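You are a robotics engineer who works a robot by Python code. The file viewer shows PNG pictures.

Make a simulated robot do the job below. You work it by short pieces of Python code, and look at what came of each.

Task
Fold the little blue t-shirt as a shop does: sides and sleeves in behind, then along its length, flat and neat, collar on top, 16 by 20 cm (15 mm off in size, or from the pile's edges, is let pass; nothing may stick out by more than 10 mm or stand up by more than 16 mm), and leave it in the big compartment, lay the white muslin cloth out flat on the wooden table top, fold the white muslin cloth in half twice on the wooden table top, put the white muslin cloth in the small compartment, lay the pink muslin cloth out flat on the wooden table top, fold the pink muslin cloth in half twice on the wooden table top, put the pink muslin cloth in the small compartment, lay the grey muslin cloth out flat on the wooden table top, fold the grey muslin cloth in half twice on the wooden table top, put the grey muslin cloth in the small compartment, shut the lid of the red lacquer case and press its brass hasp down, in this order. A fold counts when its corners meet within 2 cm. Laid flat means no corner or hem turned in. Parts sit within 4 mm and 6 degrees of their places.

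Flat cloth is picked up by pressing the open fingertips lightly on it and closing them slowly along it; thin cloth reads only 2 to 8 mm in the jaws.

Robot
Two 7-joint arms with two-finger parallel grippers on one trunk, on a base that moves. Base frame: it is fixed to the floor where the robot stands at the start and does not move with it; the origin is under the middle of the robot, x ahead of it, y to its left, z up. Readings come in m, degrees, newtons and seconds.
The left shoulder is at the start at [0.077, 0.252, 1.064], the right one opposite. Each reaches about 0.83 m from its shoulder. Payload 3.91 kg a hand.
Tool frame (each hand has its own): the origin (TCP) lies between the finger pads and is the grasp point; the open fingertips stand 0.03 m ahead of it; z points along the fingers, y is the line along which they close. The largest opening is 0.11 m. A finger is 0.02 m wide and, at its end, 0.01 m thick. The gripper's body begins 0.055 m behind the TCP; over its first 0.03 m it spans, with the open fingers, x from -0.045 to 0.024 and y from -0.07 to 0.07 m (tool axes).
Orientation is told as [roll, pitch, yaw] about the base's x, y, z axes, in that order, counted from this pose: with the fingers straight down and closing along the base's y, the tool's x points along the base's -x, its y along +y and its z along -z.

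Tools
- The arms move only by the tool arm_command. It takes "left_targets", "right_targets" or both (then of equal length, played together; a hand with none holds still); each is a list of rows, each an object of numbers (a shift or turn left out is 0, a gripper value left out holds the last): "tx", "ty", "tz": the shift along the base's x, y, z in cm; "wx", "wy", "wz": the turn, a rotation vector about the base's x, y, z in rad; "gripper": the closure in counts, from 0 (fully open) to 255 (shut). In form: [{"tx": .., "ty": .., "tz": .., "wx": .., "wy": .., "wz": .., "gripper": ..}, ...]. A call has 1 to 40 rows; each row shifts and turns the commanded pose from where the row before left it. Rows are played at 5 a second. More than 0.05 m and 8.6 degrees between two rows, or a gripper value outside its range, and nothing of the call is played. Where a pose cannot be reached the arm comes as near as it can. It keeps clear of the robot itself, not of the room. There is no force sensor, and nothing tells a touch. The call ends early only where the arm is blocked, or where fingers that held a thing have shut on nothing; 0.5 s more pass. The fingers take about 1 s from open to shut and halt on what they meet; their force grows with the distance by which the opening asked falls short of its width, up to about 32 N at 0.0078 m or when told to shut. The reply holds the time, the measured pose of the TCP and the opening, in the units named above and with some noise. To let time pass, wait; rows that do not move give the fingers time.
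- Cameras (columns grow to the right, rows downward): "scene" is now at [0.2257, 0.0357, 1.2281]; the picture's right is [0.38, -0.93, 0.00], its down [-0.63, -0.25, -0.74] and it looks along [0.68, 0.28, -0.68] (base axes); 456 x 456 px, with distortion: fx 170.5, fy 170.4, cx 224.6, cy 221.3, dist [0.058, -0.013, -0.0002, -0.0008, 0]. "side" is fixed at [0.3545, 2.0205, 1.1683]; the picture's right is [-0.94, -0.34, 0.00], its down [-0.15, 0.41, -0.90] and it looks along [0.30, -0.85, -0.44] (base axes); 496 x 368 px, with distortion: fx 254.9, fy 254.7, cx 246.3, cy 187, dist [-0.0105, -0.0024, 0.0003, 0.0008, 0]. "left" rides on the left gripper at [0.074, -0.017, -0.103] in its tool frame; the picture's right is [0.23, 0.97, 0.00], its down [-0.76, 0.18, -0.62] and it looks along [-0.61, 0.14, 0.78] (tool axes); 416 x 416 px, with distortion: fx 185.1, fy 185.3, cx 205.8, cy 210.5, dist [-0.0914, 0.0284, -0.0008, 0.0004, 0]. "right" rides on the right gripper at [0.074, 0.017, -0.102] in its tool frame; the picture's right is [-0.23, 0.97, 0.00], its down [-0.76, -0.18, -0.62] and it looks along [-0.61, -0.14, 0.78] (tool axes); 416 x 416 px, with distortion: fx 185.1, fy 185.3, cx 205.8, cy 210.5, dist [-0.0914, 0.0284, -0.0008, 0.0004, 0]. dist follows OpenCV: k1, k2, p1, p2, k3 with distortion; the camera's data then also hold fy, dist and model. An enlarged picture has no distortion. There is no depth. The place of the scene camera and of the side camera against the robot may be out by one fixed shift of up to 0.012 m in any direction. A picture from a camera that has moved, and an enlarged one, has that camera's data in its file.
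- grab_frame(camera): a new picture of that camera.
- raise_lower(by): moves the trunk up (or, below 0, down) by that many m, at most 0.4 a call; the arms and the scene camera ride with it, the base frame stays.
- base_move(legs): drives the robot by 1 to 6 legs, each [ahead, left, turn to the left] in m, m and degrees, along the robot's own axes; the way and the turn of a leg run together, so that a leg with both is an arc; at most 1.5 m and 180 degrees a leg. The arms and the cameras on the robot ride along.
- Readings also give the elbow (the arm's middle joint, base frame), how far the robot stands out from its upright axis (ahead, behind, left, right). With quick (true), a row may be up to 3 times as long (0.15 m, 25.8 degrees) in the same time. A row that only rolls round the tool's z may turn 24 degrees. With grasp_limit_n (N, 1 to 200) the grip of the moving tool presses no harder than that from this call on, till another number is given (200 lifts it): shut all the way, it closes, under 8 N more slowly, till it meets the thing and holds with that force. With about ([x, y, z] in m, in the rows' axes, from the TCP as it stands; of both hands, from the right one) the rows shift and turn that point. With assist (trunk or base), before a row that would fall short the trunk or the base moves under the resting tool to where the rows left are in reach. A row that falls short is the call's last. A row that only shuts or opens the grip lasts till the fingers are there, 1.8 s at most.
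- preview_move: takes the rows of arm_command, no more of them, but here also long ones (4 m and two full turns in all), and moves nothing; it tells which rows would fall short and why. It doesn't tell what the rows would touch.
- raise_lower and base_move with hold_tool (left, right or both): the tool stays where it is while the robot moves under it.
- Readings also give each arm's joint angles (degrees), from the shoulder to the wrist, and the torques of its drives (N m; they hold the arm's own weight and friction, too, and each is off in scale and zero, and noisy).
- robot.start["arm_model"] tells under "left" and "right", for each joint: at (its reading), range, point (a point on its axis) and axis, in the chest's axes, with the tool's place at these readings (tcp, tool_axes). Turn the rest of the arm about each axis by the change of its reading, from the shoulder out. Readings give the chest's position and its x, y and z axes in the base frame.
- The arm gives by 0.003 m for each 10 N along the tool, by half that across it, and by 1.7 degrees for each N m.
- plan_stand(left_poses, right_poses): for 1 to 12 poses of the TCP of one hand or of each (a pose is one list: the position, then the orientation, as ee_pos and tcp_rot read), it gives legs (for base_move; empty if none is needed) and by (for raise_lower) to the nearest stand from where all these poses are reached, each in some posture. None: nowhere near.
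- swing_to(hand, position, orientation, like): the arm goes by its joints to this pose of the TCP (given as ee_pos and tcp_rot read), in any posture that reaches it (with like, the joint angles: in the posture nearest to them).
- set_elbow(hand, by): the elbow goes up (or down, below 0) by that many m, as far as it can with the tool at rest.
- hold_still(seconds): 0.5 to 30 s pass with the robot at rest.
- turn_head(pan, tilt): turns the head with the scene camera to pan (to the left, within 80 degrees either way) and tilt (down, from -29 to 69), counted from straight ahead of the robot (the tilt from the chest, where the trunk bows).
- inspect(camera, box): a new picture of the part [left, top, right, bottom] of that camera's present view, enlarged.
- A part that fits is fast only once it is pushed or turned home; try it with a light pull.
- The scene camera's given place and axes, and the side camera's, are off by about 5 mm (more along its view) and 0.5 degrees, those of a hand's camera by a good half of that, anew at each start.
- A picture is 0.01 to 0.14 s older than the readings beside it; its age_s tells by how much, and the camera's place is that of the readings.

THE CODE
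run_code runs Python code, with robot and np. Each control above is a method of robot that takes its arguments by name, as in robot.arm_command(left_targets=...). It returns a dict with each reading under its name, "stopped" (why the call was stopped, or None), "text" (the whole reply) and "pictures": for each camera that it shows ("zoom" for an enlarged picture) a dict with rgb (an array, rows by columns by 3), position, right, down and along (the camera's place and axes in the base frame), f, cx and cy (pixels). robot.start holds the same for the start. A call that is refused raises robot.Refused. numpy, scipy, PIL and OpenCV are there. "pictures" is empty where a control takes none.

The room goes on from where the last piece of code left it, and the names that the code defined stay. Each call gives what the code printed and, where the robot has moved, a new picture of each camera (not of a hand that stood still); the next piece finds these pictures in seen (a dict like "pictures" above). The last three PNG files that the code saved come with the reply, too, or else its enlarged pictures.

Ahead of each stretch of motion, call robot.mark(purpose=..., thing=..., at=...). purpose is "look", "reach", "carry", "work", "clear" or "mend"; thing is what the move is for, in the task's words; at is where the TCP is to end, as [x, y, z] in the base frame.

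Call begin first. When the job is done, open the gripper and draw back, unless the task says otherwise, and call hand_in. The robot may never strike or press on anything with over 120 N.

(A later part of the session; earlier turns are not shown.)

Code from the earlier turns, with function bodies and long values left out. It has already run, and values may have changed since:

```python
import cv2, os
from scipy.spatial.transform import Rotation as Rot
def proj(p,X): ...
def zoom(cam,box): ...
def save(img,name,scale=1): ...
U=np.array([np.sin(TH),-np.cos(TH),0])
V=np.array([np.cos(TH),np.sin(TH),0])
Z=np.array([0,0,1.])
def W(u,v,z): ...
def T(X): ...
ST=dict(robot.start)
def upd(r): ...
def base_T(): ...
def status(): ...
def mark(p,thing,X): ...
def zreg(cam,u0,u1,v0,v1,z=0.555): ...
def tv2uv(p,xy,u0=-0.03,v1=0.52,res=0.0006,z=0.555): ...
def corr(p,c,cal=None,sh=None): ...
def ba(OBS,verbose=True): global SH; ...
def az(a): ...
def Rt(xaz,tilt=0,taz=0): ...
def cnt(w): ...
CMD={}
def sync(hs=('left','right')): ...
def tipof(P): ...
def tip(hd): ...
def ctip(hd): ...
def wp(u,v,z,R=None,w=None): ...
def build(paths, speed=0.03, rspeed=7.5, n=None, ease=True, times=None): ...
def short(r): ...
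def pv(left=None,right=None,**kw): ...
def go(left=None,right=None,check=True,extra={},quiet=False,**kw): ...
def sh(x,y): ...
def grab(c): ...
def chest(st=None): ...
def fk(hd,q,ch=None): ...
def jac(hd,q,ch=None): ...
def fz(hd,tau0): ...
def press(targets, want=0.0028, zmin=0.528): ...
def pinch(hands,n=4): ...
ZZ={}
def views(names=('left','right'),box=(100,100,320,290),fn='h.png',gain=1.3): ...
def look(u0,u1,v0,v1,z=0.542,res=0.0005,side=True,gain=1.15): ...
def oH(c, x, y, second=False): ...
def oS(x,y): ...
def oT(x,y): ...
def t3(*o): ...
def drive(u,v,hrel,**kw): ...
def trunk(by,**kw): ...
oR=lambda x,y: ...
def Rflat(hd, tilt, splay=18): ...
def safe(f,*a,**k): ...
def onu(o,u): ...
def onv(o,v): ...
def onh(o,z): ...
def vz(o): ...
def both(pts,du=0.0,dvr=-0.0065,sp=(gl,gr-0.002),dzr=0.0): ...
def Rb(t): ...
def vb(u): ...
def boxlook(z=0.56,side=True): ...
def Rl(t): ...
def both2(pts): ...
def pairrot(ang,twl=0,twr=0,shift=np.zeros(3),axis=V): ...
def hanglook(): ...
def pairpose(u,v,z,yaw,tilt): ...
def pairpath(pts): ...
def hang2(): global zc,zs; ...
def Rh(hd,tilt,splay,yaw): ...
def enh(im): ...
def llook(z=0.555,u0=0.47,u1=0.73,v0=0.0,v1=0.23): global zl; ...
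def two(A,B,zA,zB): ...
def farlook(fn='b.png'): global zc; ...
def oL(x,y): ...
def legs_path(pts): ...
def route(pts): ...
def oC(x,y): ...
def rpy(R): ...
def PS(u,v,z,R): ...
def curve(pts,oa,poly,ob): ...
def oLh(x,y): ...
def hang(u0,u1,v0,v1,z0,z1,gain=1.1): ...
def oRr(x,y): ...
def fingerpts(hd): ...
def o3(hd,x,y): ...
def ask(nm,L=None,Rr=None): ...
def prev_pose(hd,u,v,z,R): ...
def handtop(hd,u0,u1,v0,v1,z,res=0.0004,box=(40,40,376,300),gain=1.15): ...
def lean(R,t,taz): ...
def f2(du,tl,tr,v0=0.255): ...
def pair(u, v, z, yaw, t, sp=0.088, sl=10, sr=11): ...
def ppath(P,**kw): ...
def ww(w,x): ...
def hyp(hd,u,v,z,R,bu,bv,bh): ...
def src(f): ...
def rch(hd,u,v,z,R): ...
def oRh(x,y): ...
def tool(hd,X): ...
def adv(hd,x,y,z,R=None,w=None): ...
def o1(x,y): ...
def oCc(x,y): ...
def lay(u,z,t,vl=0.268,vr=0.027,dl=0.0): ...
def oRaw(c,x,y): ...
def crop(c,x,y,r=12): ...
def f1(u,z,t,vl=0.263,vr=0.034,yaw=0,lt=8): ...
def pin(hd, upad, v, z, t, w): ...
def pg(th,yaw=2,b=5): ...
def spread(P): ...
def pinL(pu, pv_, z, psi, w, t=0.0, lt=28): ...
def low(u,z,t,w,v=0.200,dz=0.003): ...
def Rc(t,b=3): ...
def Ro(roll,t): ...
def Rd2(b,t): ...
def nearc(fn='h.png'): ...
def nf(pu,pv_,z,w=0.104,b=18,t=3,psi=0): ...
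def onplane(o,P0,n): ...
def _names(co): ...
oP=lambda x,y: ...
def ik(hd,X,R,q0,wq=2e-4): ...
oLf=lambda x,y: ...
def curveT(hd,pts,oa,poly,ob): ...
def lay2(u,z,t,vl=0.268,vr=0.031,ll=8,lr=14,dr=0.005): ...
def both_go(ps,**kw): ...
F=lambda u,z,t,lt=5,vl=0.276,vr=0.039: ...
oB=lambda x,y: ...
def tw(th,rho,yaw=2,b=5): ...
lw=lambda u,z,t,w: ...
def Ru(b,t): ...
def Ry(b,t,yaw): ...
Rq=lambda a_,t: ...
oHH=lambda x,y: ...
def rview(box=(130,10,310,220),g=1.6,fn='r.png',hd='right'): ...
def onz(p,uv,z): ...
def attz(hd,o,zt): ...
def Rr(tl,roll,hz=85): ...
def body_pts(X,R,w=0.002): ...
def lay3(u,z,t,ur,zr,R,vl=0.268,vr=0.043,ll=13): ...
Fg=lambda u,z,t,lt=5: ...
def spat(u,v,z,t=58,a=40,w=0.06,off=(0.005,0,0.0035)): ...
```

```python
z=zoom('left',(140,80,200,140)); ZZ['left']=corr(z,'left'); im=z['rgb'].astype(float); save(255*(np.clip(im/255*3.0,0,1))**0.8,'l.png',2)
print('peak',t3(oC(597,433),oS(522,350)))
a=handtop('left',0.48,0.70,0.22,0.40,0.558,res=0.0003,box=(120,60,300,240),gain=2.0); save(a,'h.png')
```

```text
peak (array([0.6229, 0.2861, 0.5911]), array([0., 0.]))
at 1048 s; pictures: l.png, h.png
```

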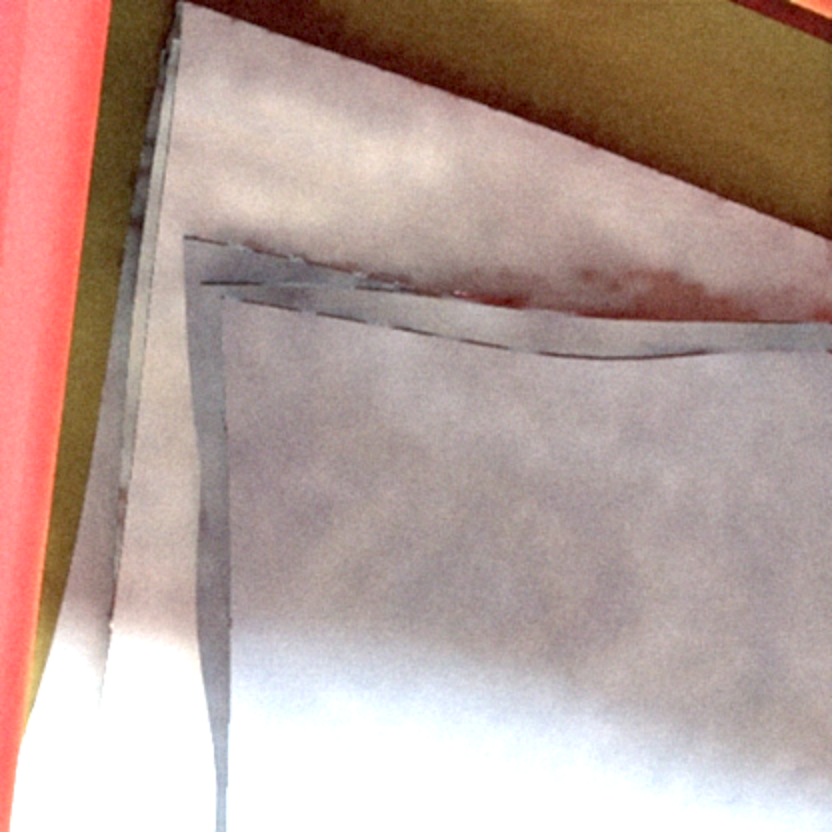

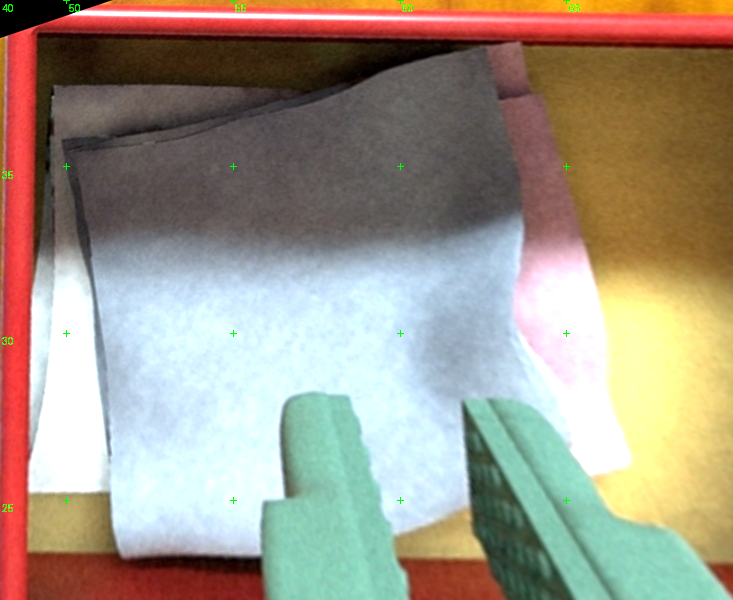

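```python
SV1=corr(zoom('left',(135,80,235,180)),'left')
print(ST['stands out'])
hang(0.74,0.84,0.15,0.27,0.84,0.95,gain=1.5)
```

```text
[0.59, 0.32, 0.66, 0.61]
at 1048 s; pictures: b.png, a.png
```

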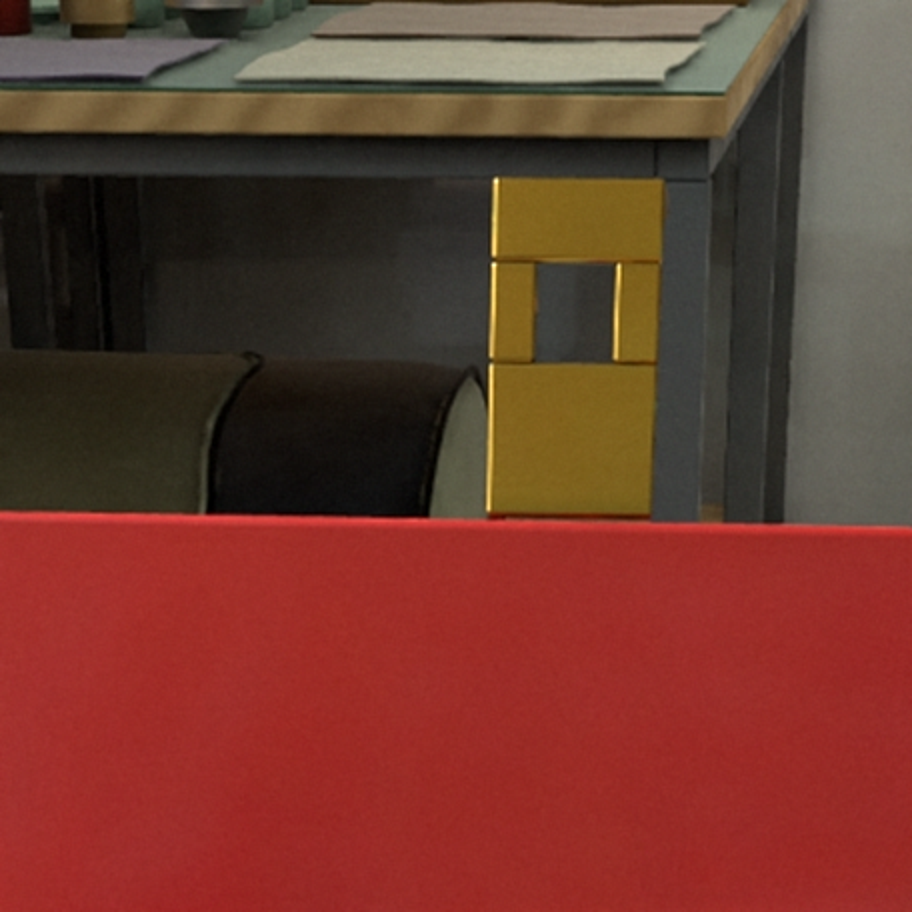

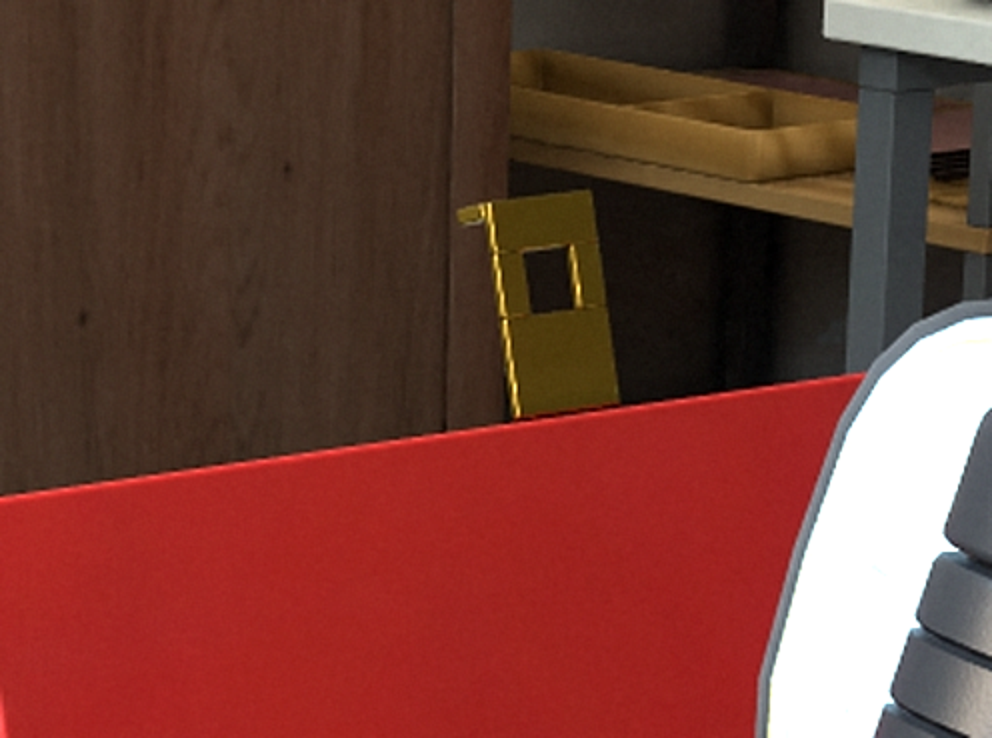

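```python
for nm,c,s in (('tip+v',(495,179),(489,203)),('tip-v',(664,181),(591,190)),('base+v',(489,513),(517,416)),('base-v',(651,516),(619,404)),('slot top',(537,262),(524,250)),('slot bot',(533,362),(531,313))):
    print(nm,t3(oC(*c),oS(*s)))
hang(0.47,0.82,0.0,0.41,0.53,0.93,gain=1.4)
```

```text
tip+v (array([0.807 , 0.2138, 0.9194]), array([0.2, 0.2]))
tip-v (array([0.8063, 0.1803, 0.9194]), array([0.4, 0.4]))
base+v (array([0.7937, 0.2141, 0.868 ]), array([0.4, 0.4]))
base-v (array([0.7924, 0.1806, 0.8677]), array([0.1, 0.1]))
slot top (array([0.8031, 0.2051, 0.9072]), array([0.4, 0.4]))
slot bot (array([0.7993, 0.2055, 0.892 ]), array([0.5, 0.5]))
at 1048 s; pictures: b.png, a.png
```

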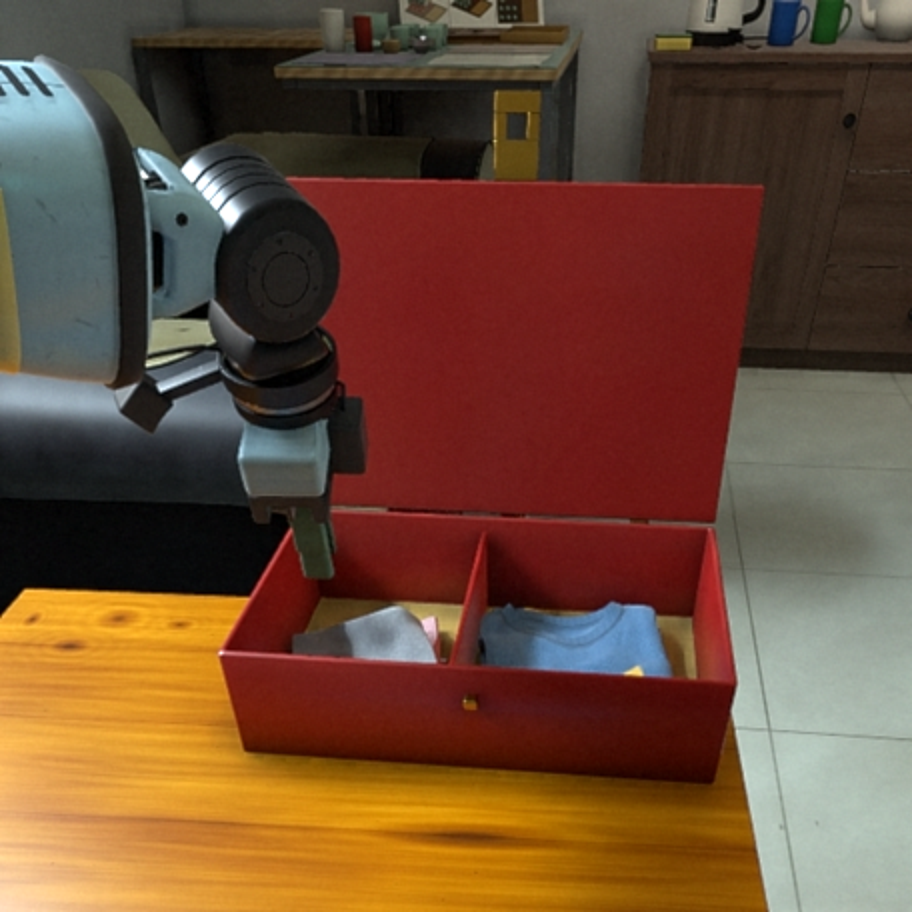

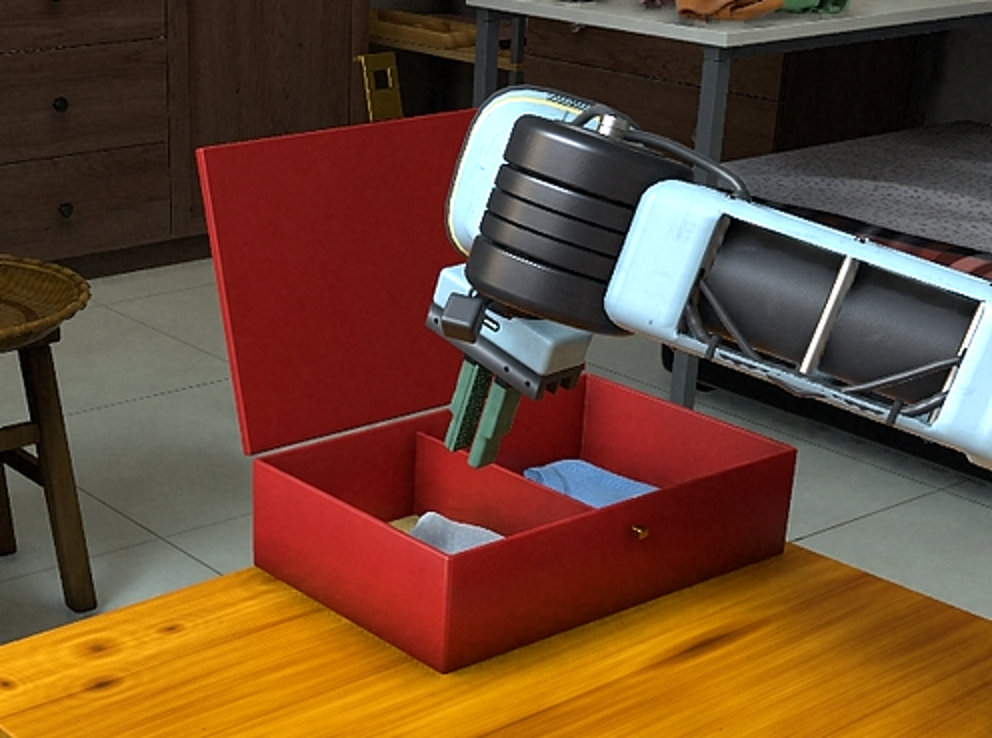

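```python
A=t3(oC(220,652),oS(449,559)); B=t3(oC(735,683),oS(796,449)); Cc=t3(oC(714,529),oS(586,376)); print('front+v',A,'front-v',B,'back-v',Cc)
print('back+v',onh(oS(255,459),0.629))
print('knob',t3(oC(470,703),oS(642,534)))
print('lid top -v',onh(oC(764,186),0.867),onv(oC(764,186),0.005),'lid top +v',onh(oS(203,149),0.867),onv(oS(203,149),0.386))
print('lid bottom -v',onv(oC(715,521),0.008),'lid bottom +v',onv(oS(251,453),0.388))
def lidR(phi,tilt=90,flip=False,hz=90):
    # fingers along +v; closing direction normal to the lid; phi = lid angle from shut (deg)
    rad=-U*np.cos(np.radians(phi))+Z*np.sin(np.radians(phi)); z=V.copy(); x=rad if not flip else -rad
    return np.c_[x,np.cross(z,x),z]
def lidP(phi,r=0.21,v=0.025): return (0.727-r*np.cos(np.radians(phi)),v,0.634+r*np.sin(np.radians(phi)))
for st in [(0.213,-0.29,-60),(0.213,-0.33,-75),(0.10,-0.33,-75),(0.15,-0.33,-90),(0.3,-0.3,-45)]:
    print(st,[hyp('right',*lidP(ph),lidR(ph),*st) for ph in (105,60,5)],[hyp('left',0.47,0.208,0.61,Rt(180,70,0),*st),hyp('left',0.45,0.208,0.64,Rt(90,20,0),*st)])
```

```text
front+v (array([0.4859, 0.3932, 0.6284]), array([0.2, 0.2])) front-v (array([0.4754, 0.0182, 0.6289]), array([0.1, 0.1])) back-v (array([0.7199, 0.0102, 0.6255]), array([0.4, 0.4]))
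back+v [0.7267 0.3865 0.629 ]
knob (array([0.4701, 0.2062, 0.6043]), array([0.3, 0.3]))
lid top -v [0.7836 0.0082 0.867 ] [0.8037 0.005  0.864 ] lid top +v [0.7935 0.3861 0.867 ] [0.7935 0.386  0.867 ]
lid bottom -v [0.7355 0.008  0.6262] lid bottom +v [0.73   0.388  0.6335]
(0.213, -0.29, -60) ['ok', 'ok', 'ok'] ['ok', 'ok']
(0.213, -0.33, -75) ['ok', 'ok', 'ok'] ['ok', 'ok']
(0.1, -0.33, -75) ['ok', 'ok', 'ok'] ['ok', 'ok']
(0.15, -0.33, -90) ['NO', 'ok', 'ok'] ['ok', 'ok']
(0.3, -0.3, -45) ['posture: right hand would fall short: row 1 (row 1: joint 4 at its end (1 is at the shoulder); short by 0.273 m and 105.0 degrees; another posture of the arm reaches the last pose; with assist the robot looks ', 'trunk 0.1', 'ok'] ['ok', 'ok']
at 1048 s; pictures: scene, side
```

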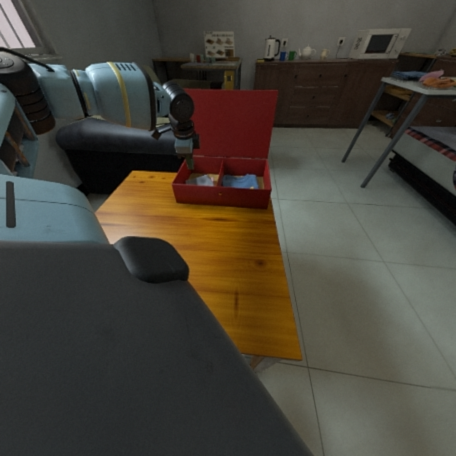

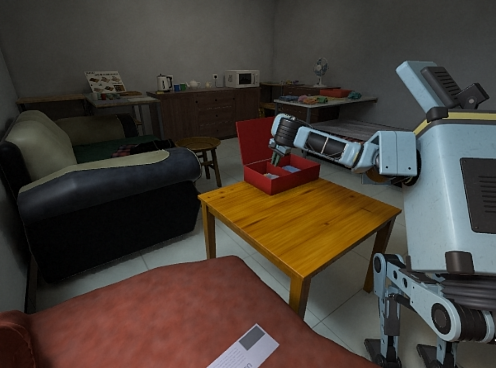

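```python
def hypik(hd,X,R,st,dz,q0):
    b=base_T(); Q=Rot.from_rotvec(Z*np.radians(b[2]-st[2])).as_matrix()
    p=W(b[0],b[1],0)+Q@(W(*X)-W(st[0],st[1],0))-Z*dz
    q,e,el=ik(hd,p,Q@R,q0)
    elw=T(W(st[0],st[1],0)+Q.T@(W(*el)-W(b[0],b[1],0))+Z*dz)
    return q,e,elw.round(2)
CY=np.radians(-1.6); EU=U*np.cos(CY)+V*np.sin(CY); EV=-U*np.sin(CY)+V*np.cos(CY)
H0=W(0.7215,0.0105,0.632)
def lidW(phi,r=0.21,dv=0.017,dn=0.003,hz=0):
    rad=-EU*np.cos(np.radians(phi))+Z*np.sin(np.radians(phi)); n=EU*np.sin(np.radians(phi))+Z*np.cos(np.radians(phi))
    R=np.c_[rad,np.cross(EV,rad),EV]
    return H0+r*rad+dv*EV+dn*n,R
st=(0.213,-0.29,-60)
for dz in (0.1,0.2):
    print('dz',dz); q0=np.array([80,45,-50,90,100,-70,0.])
    for ph in (105,80,55,30,4):
        X,R=lidW(ph); r=hypik('right',T(X),R,st,dz,q0); q0=r[0]; print(' R',ph,r)
    q0=np.array([90,30,-60,90,50,-100,-60.])
    for X,R in [((0.40,0.206,0.75),Rt(0,35,0)),((0.445,0.206,0.645),Rt(0,40,0)),((0.476,0.206,0.603),Rt(0,65,0))]:
        r=hypik('left',X,R,st,dz,q0); q0=r[0]; print(' L',X,r)
    q0=np.array([90,30,-60,90,50,-100,90.])
    for X,R in [((0.445,0.206,0.645),Rt(180,40,0)),((0.476,0.206,0.603),Rt(180,55,0))]:
        r=hypik('left',X,R,st,dz,q0); q0=r[0]; print(' L180',X,r)
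```

```text
dz 0.1
 R 105 (array([ 66.,  -1.,  -9., 107.,  63., -59., 153.]), np.float64(0.1), array([ 0.58, -0.36,  0.66]))
 R 80 (array([ 58.,   1., -20., 121.,  51., -54., 141.]), np.float64(0.0), array([ 0.54, -0.39,  0.64]))
 R 55 (array([ 50.,   5., -34., 128.,  37., -43., 124.]), np.float64(0.0), array([ 0.51, -0.42,  0.63]))
 R 30 (array([ 44.,  11., -47., 125.,  23., -27., 107.]), np.float64(0.0), array([ 0.5 , -0.47,  0.63]))
 R 4 (array([ 43.,  15., -56., 112.,   9.,  -9.,  93.]), np.float64(0.0), array([ 0.49, -0.49,  0.63]))
 L (0.4, 0.206, 0.75) (array([  96.,  109.,  -66.,  144.,   85.,  -39., -172.]), np.float64(13.9), array([-0.02,  0.25,  1.02]))
 L (0.445, 0.206, 0.645) (array([  88.,   93.,  -81.,  139.,   34.,  -31., -137.]), np.float64(0.1), array([0.04, 0.29, 0.95]))
 L (0.476, 0.206, 0.603) (array([ 72.,  84., -84., 125., -66., -27., -54.]), np.float64(0.1), array([0.06, 0.29, 0.9 ]))
 L180 (0.445, 0.206, 0.645) (array([ 79.,  93., -72., 139.,  33., -30.,  44.]), np.float64(0.1), array([0.05, 0.28, 0.96]))
 L180 (0.476, 0.206, 0.603) (array([ 61.,  85., -67., 129., -24., -21.,  88.]), np.float64(0.1), array([0.06, 0.29, 0.91]))
dz 0.2
 R 105 (array([ 87.,  36., -66.,  97., 164.,  -5.,  85.]), np.float64(0.0), array([ 0.72, -0.5 ,  0.86]))
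 R 80 (array([ 84.,  36., -71., 112., 150.,  10.,  70.]), np.float64(0.0), array([ 0.71, -0.5 ,  0.85]))
 R 55 (array([ 80.,  32., -80., 116., 134.,  21.,  52.]), np.float64(0.0), array([ 0.68, -0.49,  0.82]))
 R 30 (array([ 74.,  26., -87., 109., 112.,  26.,  41.]), np.float64(0.0), array([ 0.65, -0.47,  0.79]))
 R 4 (array([ 73.,  20., -98.,  92.,  88.,  35.,  39.]), np.float64(0.0), array([ 0.63, -0.44,  0.78]))
 L (0.4, 0.206, 0.75) (array([  72.,  101.,  -68.,  143.,   38.,  -29., -139.]), np.float64(0.1), array([0.02, 0.28, 1.1 ]))
 L (0.445, 0.206, 0.645) (array([  62.,   82.,  -68.,  126.,   12.,  -26., -126.]), np.float64(0.0), array([0.07, 0.29, 0.99]))
 L (0.476, 0.206, 0.603) (array([ 60.,  70., -79., 107., -84., -28., -41.]), np.float64(0.1), array([0.08, 0.27, 0.93]))
 L180 (0.445, 0.206, 0.645) (array([ 70.,  82., -77., 126.,  10., -26.,  57.]), np.float64(0.0), array([0.07, 0.3 , 1.  ]))
 L180 (0.476, 0.206, 0.603) (array([ 31.,  65., -36., 113., -16., -11.,  64.]), np.float64(0.1), array([0.05, 0.24, 0.9 ]))
at 1048 s; pictures: none, as the robot has not moved
```

```python
for st in [(0.15,-0.30,-65),(0.13,-0.31,-70),(0.10,-0.31,-70),(0.16,-0.31,-75)]:
  for dz in (0.2,):
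    print(st,'dz',dz); q0=np.array([80,30,-50,80,100,-50,60.])
    for ph in (105,55,4):
        X,R=lidW(ph); r=hypik('right',T(X),R,st,dz,q0); q0=r[0]; print(' R',ph,r)
    q0=np.array([70,60,-60,100,30,-60,-100.])
    for X,R in [((0.40,0.206,0.74),Rt(0,25,0)),((0.445,0.206,0.645),Rt(0,35,0)),((0.476,0.206,0.603),Rt(0,55,0))]:
        r=hypik('left',X,R,st,dz,q0); q0=r[0]; print(' L',X,r)
```

```text
(0.15, -0.3, -65) dz 0.2
 R 105 (array([ 85.,  19., -49.,  76., 122., -26., 115.]), np.float64(0.0), array([ 0.61, -0.46,  0.83]))
 R 55 (array([ 63.,  15., -48., 103.,  67., -19., 105.]), np.float64(0.0), array([ 0.51, -0.48,  0.76]))
 R 4 (array([ 63.,  15., -74.,  83.,  36.,  15.,  82.]), np.float64(0.0), array([ 0.5 , -0.48,  0.75]))
 L (0.4, 0.206, 0.74) (array([  72.,   93.,  -57.,  136.,   57.,  -47., -150.]), np.float64(0.0), array([0.04, 0.29, 1.06]))
 L (0.445, 0.206, 0.645) (array([  61.,   78.,  -59.,  122.,   31.,  -34., -140.]), np.float64(0.0), array([0.07, 0.28, 0.98]))
 L (0.476, 0.206, 0.603) (array([  30.,   60.,  -29.,  109.,    8.,  -13., -140.]), np.float64(0.0), array([0.02, 0.23, 0.88]))
(0.13, -0.31, -70) dz 0.2
 R 105 (array([ 89.,   6., -46.,  61., 120., -34., 110.]), np.float64(0.0), array([ 0.58, -0.43,  0.84]))
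 R 55 (array([ 72.,  11., -56.,  93.,  80., -15.,  96.]), np.float64(0.0), array([ 0.51, -0.49,  0.78]))
 R 4 (array([ 74.,   9., -86.,  74.,  48.,  20.,  81.]), np.float64(0.0), array([ 0.51, -0.47,  0.77]))
 L (0.4, 0.206, 0.74) (array([  69.,  100.,  -58.,  135.,   58.,  -39., -148.]), np.float64(0.0), array([0.05, 0.28, 1.09]))
 L (0.445, 0.206, 0.645) (array([  59.,   84.,  -60.,  121.,   28.,  -28., -132.]), np.float64(0.0), array([0.08, 0.29, 1.  ]))
 L (0.476, 0.206, 0.603) (array([  22.,   61.,  -20.,  108.,    4.,  -11., -134.]), np.float64(0.0), array([0.04, 0.22, 0.89]))
(0.1, -0.31, -70) dz 0.2
 R 105 (array([ 93.,   3., -41.,  50., 122., -41., 105.]), np.float64(0.0), array([ 0.56, -0.41,  0.86]))
 R 55 (array([ 75.,  11., -54.,  89.,  93., -18.,  85.]), np.float64(0.0), array([ 0.49, -0.48,  0.78]))
 R 4 (array([ 81.,   9., -93.,  71.,  54.,  24.,  83.]), np.float64(0.0), array([ 0.51, -0.46,  0.79]))
 L (0.4, 0.206, 0.74) (array([  73.,   93.,  -56.,  132.,   60.,  -46., -150.]), np.float64(0.0), array([0.04, 0.29, 1.06]))
 L (0.445, 0.206, 0.645) (array([  62.,   79.,  -58.,  118.,   35.,  -32., -139.]), np.float64(0.0), array([0.07, 0.29, 0.98]))
 L (0.476, 0.206, 0.603) (array([  31.,   59.,  -26.,  105.,   11.,  -13., -140.]), np.float64(0.0), array([0.03, 0.23, 0.88]))
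(0.16, -0.31, -75) dz 0.2
 R 105 (array([ 89.,   1., -49.,  60., 118., -33., 111.]), np.float64(0.0), array([ 0.58, -0.44,  0.84]))
 R 55 (array([ 71.,   5., -59.,  92.,  75., -17.,  98.]), np.float64(0.0), array([ 0.51, -0.48,  0.77]))
 R 4 (array([ 73.,   4., -88.,  72.,  44.,  18.,  81.]), np.float64(0.0), array([ 0.5 , -0.47,  0.77]))
 L (0.4, 0.206, 0.74) (array([  56.,  116.,  -62.,  139.,   37.,  -20., -125.]), np.float64(0.0), array([0.12, 0.27, 1.18]))
 L (0.445, 0.206, 0.645) (array([ 60.,  95., -73., 125.,  -2., -22., -99.]), np.float64(0.1), array([0.14, 0.29, 1.06]))
 L (0.476, 0.206, 0.603) (array([ 52.,  83., -75., 110., -69., -31., -42.]), np.float64(0.1), array([0.15, 0.29, 0.99]))
at 1048 s; pictures: none, as the robot has not moved
```

```python
mark('clear','grey muslin cloth',W(0.50,0.30,0.705))
go(left=[wp(0.50,0.29,0.705,Ry(1,16,5),0.018)],n=6)
SV2=corr(zoom('left',(165,60,275,170)),'left')
save(255*(np.clip(SV2['rgb']/255*2.4,0,1))**0.8,'l.png',2)
save(255*(np.clip(SV1['rgb']/255*2.4,0,1))**0.8,'r.png',2)
```

```text
left tip [0.4999 0.2906 0.7052] err mm [-0.07    0.6158  0.1933] w 0.0169 rot err 0.35 rows 6
at 1049 s; pictures: scene, left, side, l.png, r.png
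```

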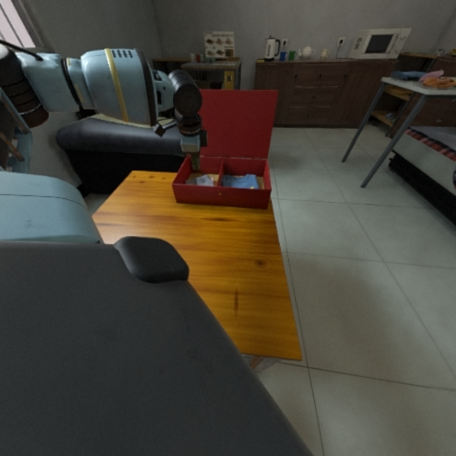

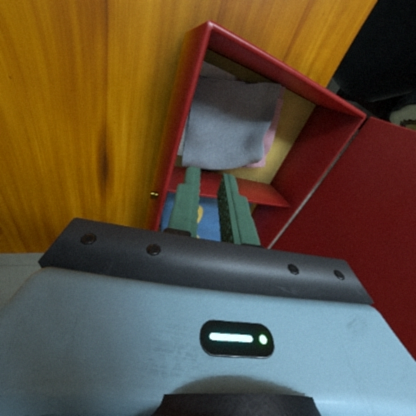

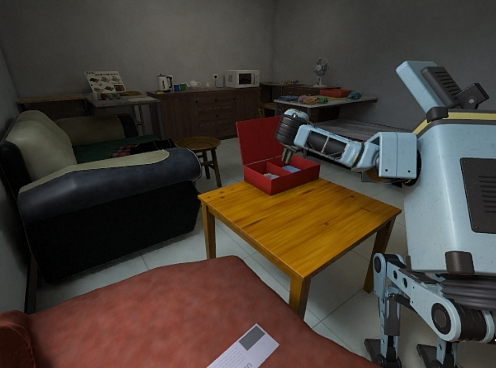

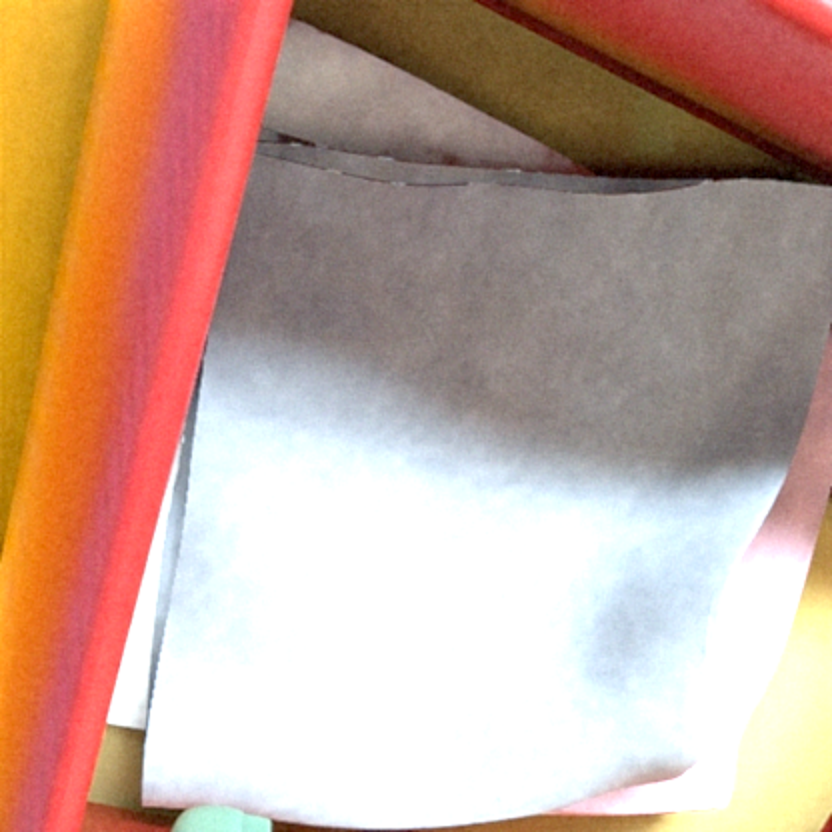

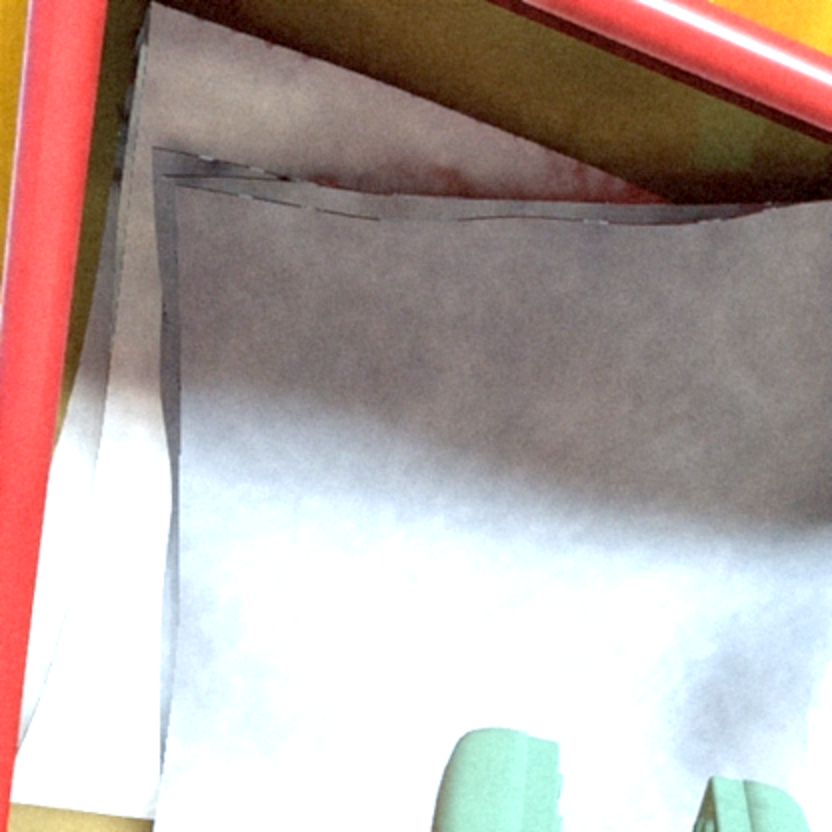

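```python
def hp(im):
    g=np.log(im.astype(np.float32).mean(2)+3); return cv2.GaussianBlur(g,(0,0),1.5)-cv2.GaussianBlur(g,(0,0),7)
def warp(p,g,us,vs,z):
    UU,VV=np.meshgrid(us,vs); P=W(0,0,z)[None]+UU.reshape(-1,1)*U+VV.reshape(-1,1)*V
    uv=proj(p,P).astype(np.float32); return cv2.remap(g,uv[:,0].reshape(UU.shape),uv[:,1].reshape(UU.shape),cv2.INTER_LINEAR,borderValue=0)
us=np.arange(0.495,0.64,0.0005); vs=np.arange(0.385,0.27,-0.0005); zs=np.arange(0.535,0.60,0.001)
g1,g2=hp(SV1['rgb']),hp(SV2['rgb']); S=[]
for z in zs:
    a,b=warp(SV1,g1,us,vs,z),warp(SV2,g2,us,vs,z); G=lambda x:cv2.GaussianBlur(x,(0,0),11)
    a=np.clip(a,-.03,.03); b=np.clip(b,-.03,.03)
    S.append(G(a*b)/np.sqrt(G(a*a)*G(b*b)+1e-12))
S=np.array(S); Hh=zs[S.argmax(0)]; Cf=S.max(0)
iu=range(20,len(us),20); print('     ',' '.join('%7.3f'%us[i] for i in iu))
for j in range(10,len(vs),20): print('%.3f'%vs[j],' '.join('%4d(%d)'%(round(Hh[j,i]*1000),min(9,int(Cf[j,i]*10))) for i in iu))
```

```text
0.505   0.515   0.525   0.535   0.545   0.555   0.565   0.575   0.585   0.595   0.605   0.615   0.625   0.635
0.380  561(4)  556(7)  556(7)  553(7)  553(5)  553(4)  551(5)  553(6)  550(6)  558(6)  551(3)  539(1)  535(0)  535(0)
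0.370  569(3)  556(7)  556(7)  555(8)  555(7)  555(5)  557(5)  563(6)  562(7)  561(7)  558(4)  536(2)  535(0)  535(0)
0.360  574(0)  563(6)  564(7)  563(6)  562(6)  562(5)  563(6)  562(6)  561(6)  560(5)  558(3)  555(1)  536(0)  535(0)
0.350  584(1)  562(4)  562(5)  561(5)  560(6)  559(6)  560(5)  559(6)  561(6)  561(6)  558(5)  555(3)  554(1)  549(0)
0.340  580(3)  560(4)  559(6)  559(6)  560(6)  559(6)  557(6)  558(6)  561(6)  563(6)  571(6)  560(6)  550(4)  540(1)
0.330  571(2)  559(5)  559(7)  558(7)  559(7)  558(7)  556(8)  557(8)  558(8)  560(8)  563(8)  559(8)  548(6)  535(4)
0.320  553(4)  554(6)  557(6)  557(7)  556(7)  556(7)  555(7)  555(8)  557(7)  561(8)  563(8)  559(7)  544(6)  535(6)
0.310  550(3)  550(7)  556(8)  556(8)  556(8)  555(8)  554(7)  556(8)  558(8)  560(8)  566(8)  589(6)  587(3)  535(4)
0.300  550(3)  550(7)  556(8)  557(8)  556(8)  555(8)  554(7)  556(7)  559(8)  563(8)  566(7)  558(6)  548(4)  539(4)
0.290  554(2)  552(6)  557(8)  559(8)  559(8)  557(7)  555(5)  553(3)  564(4)  567(7)  566(5)  554(5)  546(6)  539(5)
0.280  553(4)  551(7)  558(8)  559(8)  559(8)  558(5)  558(1)  589(2)  581(2)  574(5)  539(3)  535(3)  543(4)  552(4)
at 1049 s; pictures: none, as the robot has not moved
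```

```python
X,R=lidW(105); mark('reach','lid of the red lacquer case',X)
trunk(0.2)
route([(-0.31,-0.32,-90),(0.14,-0.295,-62)])
upd(robot.turn_head(pan=5,tilt=35))
status()
hang(0.47,0.82,0.0,0.41,0.53,0.93,gain=1.4)
```

```text
t 1061.9 stopped None base [  0.1354  -0.2904 -61.7   ] chest [ 0.1898 -0.2614  1.0736] travel [-0.326, 0.188]
left [0.35   0.4613 0.9333] w 0.0169 q [-7.3, 119.8, 25.3, 85.2, 99.6, -67.9, -26.6] elbow [0.0689 0.2803 1.1821]
right [ 0.6372 -0.3317  0.6997] w 0.0302 q [63.3, 54.0, -50.4, 117.7, 58.2, -89.9, -24.0] elbow [ 0.5564 -0.6403  0.889 ]
at 1062 s; pictures: scene, right, left, side, b.png, a.png
```

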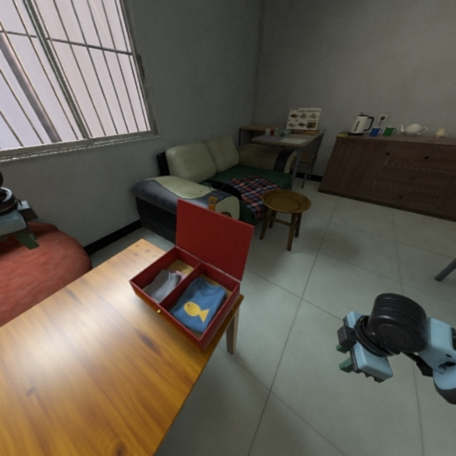

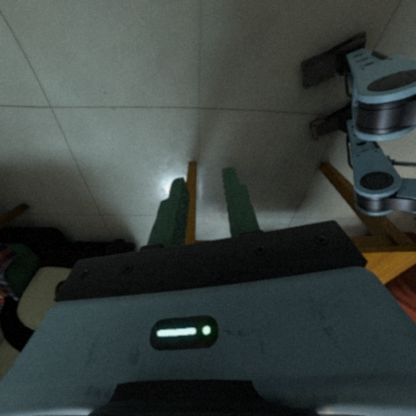

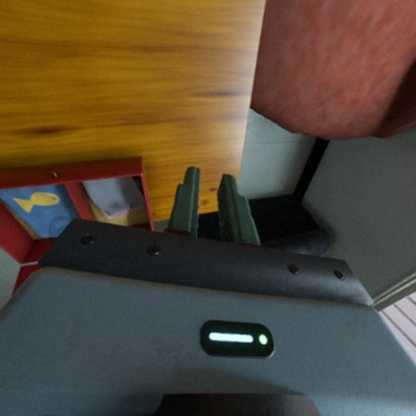

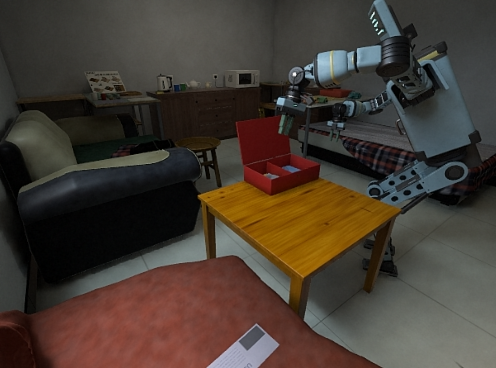

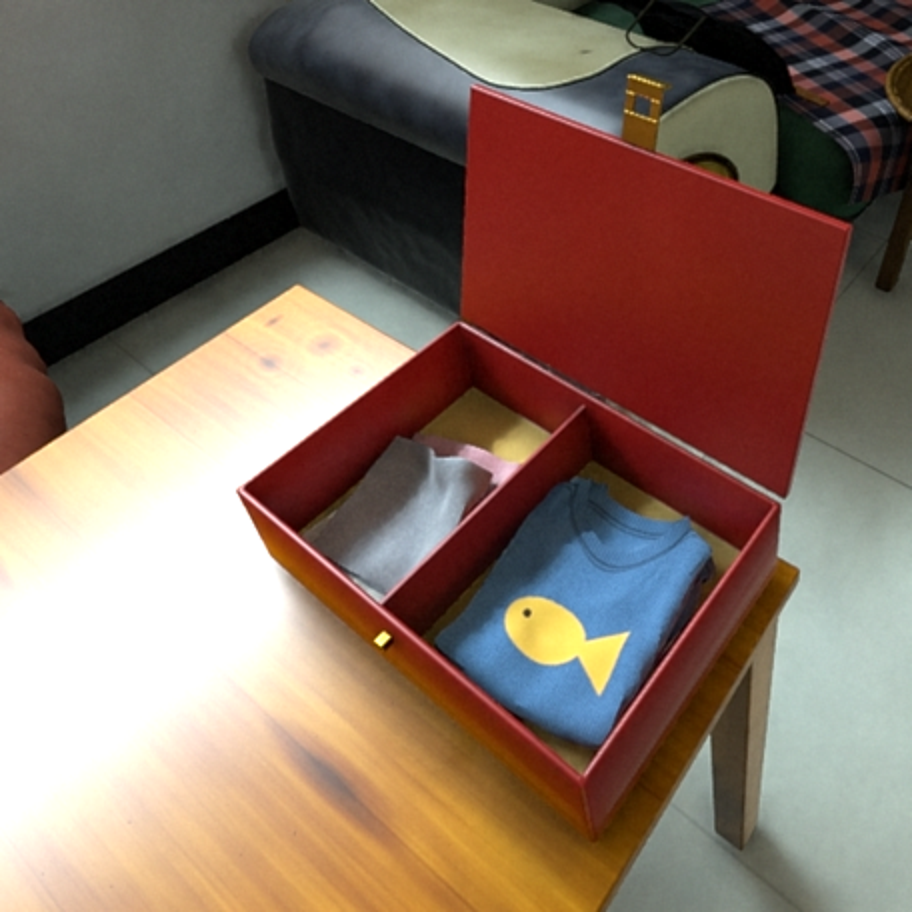

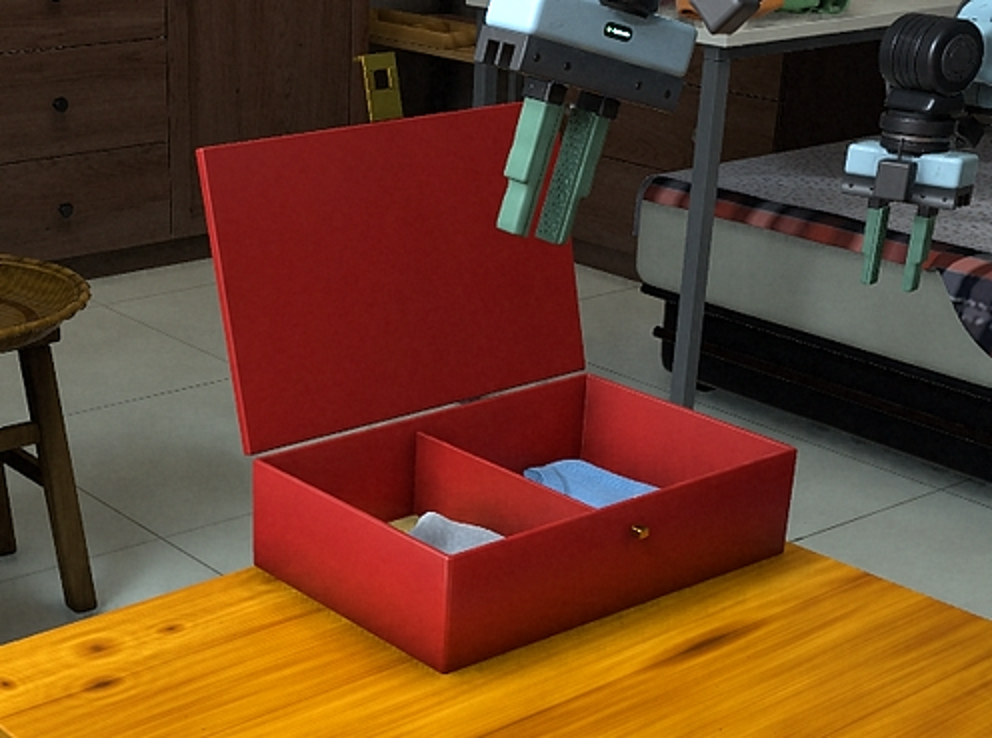

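```python
for nm,c,s in (('f+',(238,490),(449,559)),('f-',(585,779),(796,449)),('b-',(779,503),(586,376)),('b+',(459,321),(255,459)),('lid+',(473,86),(203,149)),('lidbot-',(783,498),(584,369)),('knob',(381,640),(643,534))):
    print(nm,t3(oC(*c),oS(*s)))
print('lid top -v',onh(oC(847,225),0.867))
def lw2(phi,w=None,**k):
    X,R=lidW(phi,**k); return (X,R,w)
Rr0=CMD['right'][1]
rp=[wp(0.70,-0.22,0.77,lean(Rt(300,0,0),45,85),0.035),lw2(105,0.04,dv=-0.05)]
print(np.round(Rr0.T@np.c_[U,V,Z],2))
for nm,fl in (('x out',1),('x in',-1)):
    q0=np.array(ST['right_joint angles'])
    for ph in (105,55,4):
        X,R=lidW(ph); R=R@np.diag([fl,fl,1]); r=ik('right',X,R,q0); q0=r[0]; print(nm,ph,r)
pv(left=[wp(0.34,0.30,0.85,Rt(178,20,0)),wp(0.36,0.206,0.76,Rt(178.4,25,-1.6)),wp(0.445,0.206,0.645,Rt(178.4,35,-1.6)),wp(0.476,0.206,0.603,Rt(178.4,55,-1.6))])
```

```text
f+ (array([0.4854, 0.3937, 0.6286]), array([0.1, 0.1]))
f- (array([0.4775, 0.0183, 0.6293]), array([1.8, 1.8]))
b- (array([0.7171, 0.0144, 0.6275]), array([1.1, 1.1]))
b+ (array([0.725 , 0.3881, 0.6303]), array([0.5, 0.5]))
lid+ (array([0.794 , 0.3857, 0.8669]), array([0., 0.]))
lidbot- (array([0.7207, 0.013 , 0.6324]), array([0.3, 0.3]))
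knob (array([0.4705, 0.2075, 0.6056]), array([2.4, 2.4]))
lid top -v [0.7876 0.0121 0.867 ]
[[ 0.23 -0.97 -0.06]
 [-0.97 -0.23 -0.01]
 [-0.01  0.06 -1.  ]]
x out 105 (array([  90.,   26.,  -73.,   63.,   -5.,   27., -100.]), np.float64(0.1), array([ 0.62, -0.45,  0.9 ]))
x out 55 (array([  70.,   27.,  -66.,   96.,  -37.,    1., -133.]), np.float64(0.0), array([ 0.56, -0.49,  0.83]))
x out 4 (array([  76.,   18., -103.,   78., -101.,  -35., -113.]), np.float64(0.1), array([ 0.56, -0.44,  0.82]))
x in 105 (array([ 70.,   4., -14.,  63.,  94., -50., -63.]), np.float64(0.1), array([ 0.53, -0.38,  0.82]))
x in 55 (array([ 47.,   6., -28.,  96.,  77., -34., -95.]), np.float64(0.0), array([ 0.43, -0.44,  0.75]))
x in 4 (array([ 59.,  18., -76.,  78.,  41.,  20., -94.]), np.float64(0.0), array([ 0.5 , -0.47,  0.78]))
preview 20 rows: every row is in reach
at 1062 s; pictures: scene, side
```

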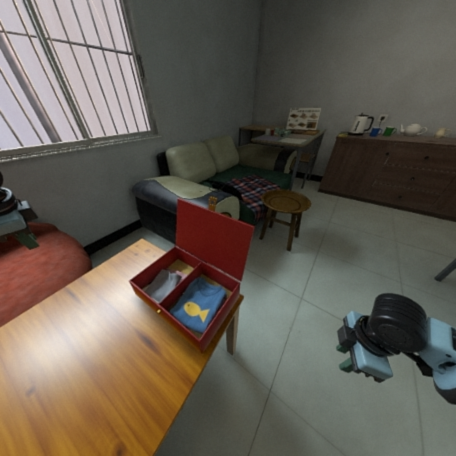

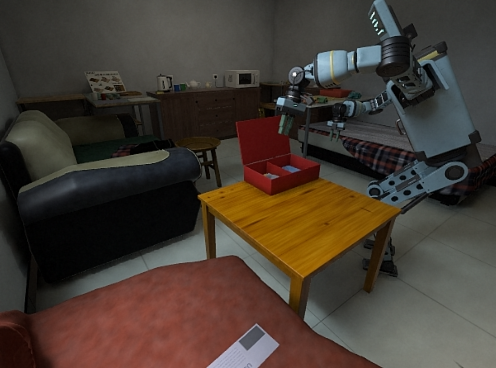

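```python
CY=np.radians(-1.4); EU=U*np.cos(CY)+V*np.sin(CY); EV=-U*np.sin(CY)+V*np.cos(CY); H0=W(0.7205,0.0125,0.631)
OFFR=np.zeros(3)
def lw2(phi,w=None,**k):
    X,R=lidW(phi,**k); return (X-OFFR,R@np.diag([-1,-1,1]),w)
pre=[wp(0.70,-0.20,0.775,Rt(277,45,88),0.034),lw2(105.4,0.036,dv=-0.04)]
arc=[lw2(ph) for ph in (105.4,90,75,60,45,30,15,4)]
pv(right=pre+arc,speed=0.045,rspeed=8)
mark('reach','lid of the red lacquer case',pre[-1][0])
go(left=[wp(0.335,0.34,0.86,Rt(173,19,40),0.018),wp(0.33,0.21,0.79,Rt(178.6,25,-1.4),0.018)],right=pre,n=20)
rview(box=(120,40,300,240),g=1.6)
hang(0.72,0.83,-0.08,0.06,0.78,0.88,gain=1.4)
```

```text
preview 28 rows: right hand would fall short: row 27, 28 (row 27: joint 7 at its end (1 is at the shoulder); short by 0.023 m and 6.0 degrees; another posture of the arm reaches the last pose; with assist the robot looks for a place from which the rows are in reach)
left tip [0.33   0.2092 0.7899] err mm [-0.0313 -0.8393 -0.0892] w 0.0169 rot err 0.1 rows 20
right tip [ 0.7779 -0.0289  0.8329] err mm [-0.2526  0.0446  0.2506] w 0.0361 rot err 0.1 rows 20
at 1066 s; pictures: scene, right, left, side, r.png, b.png, a.png
```

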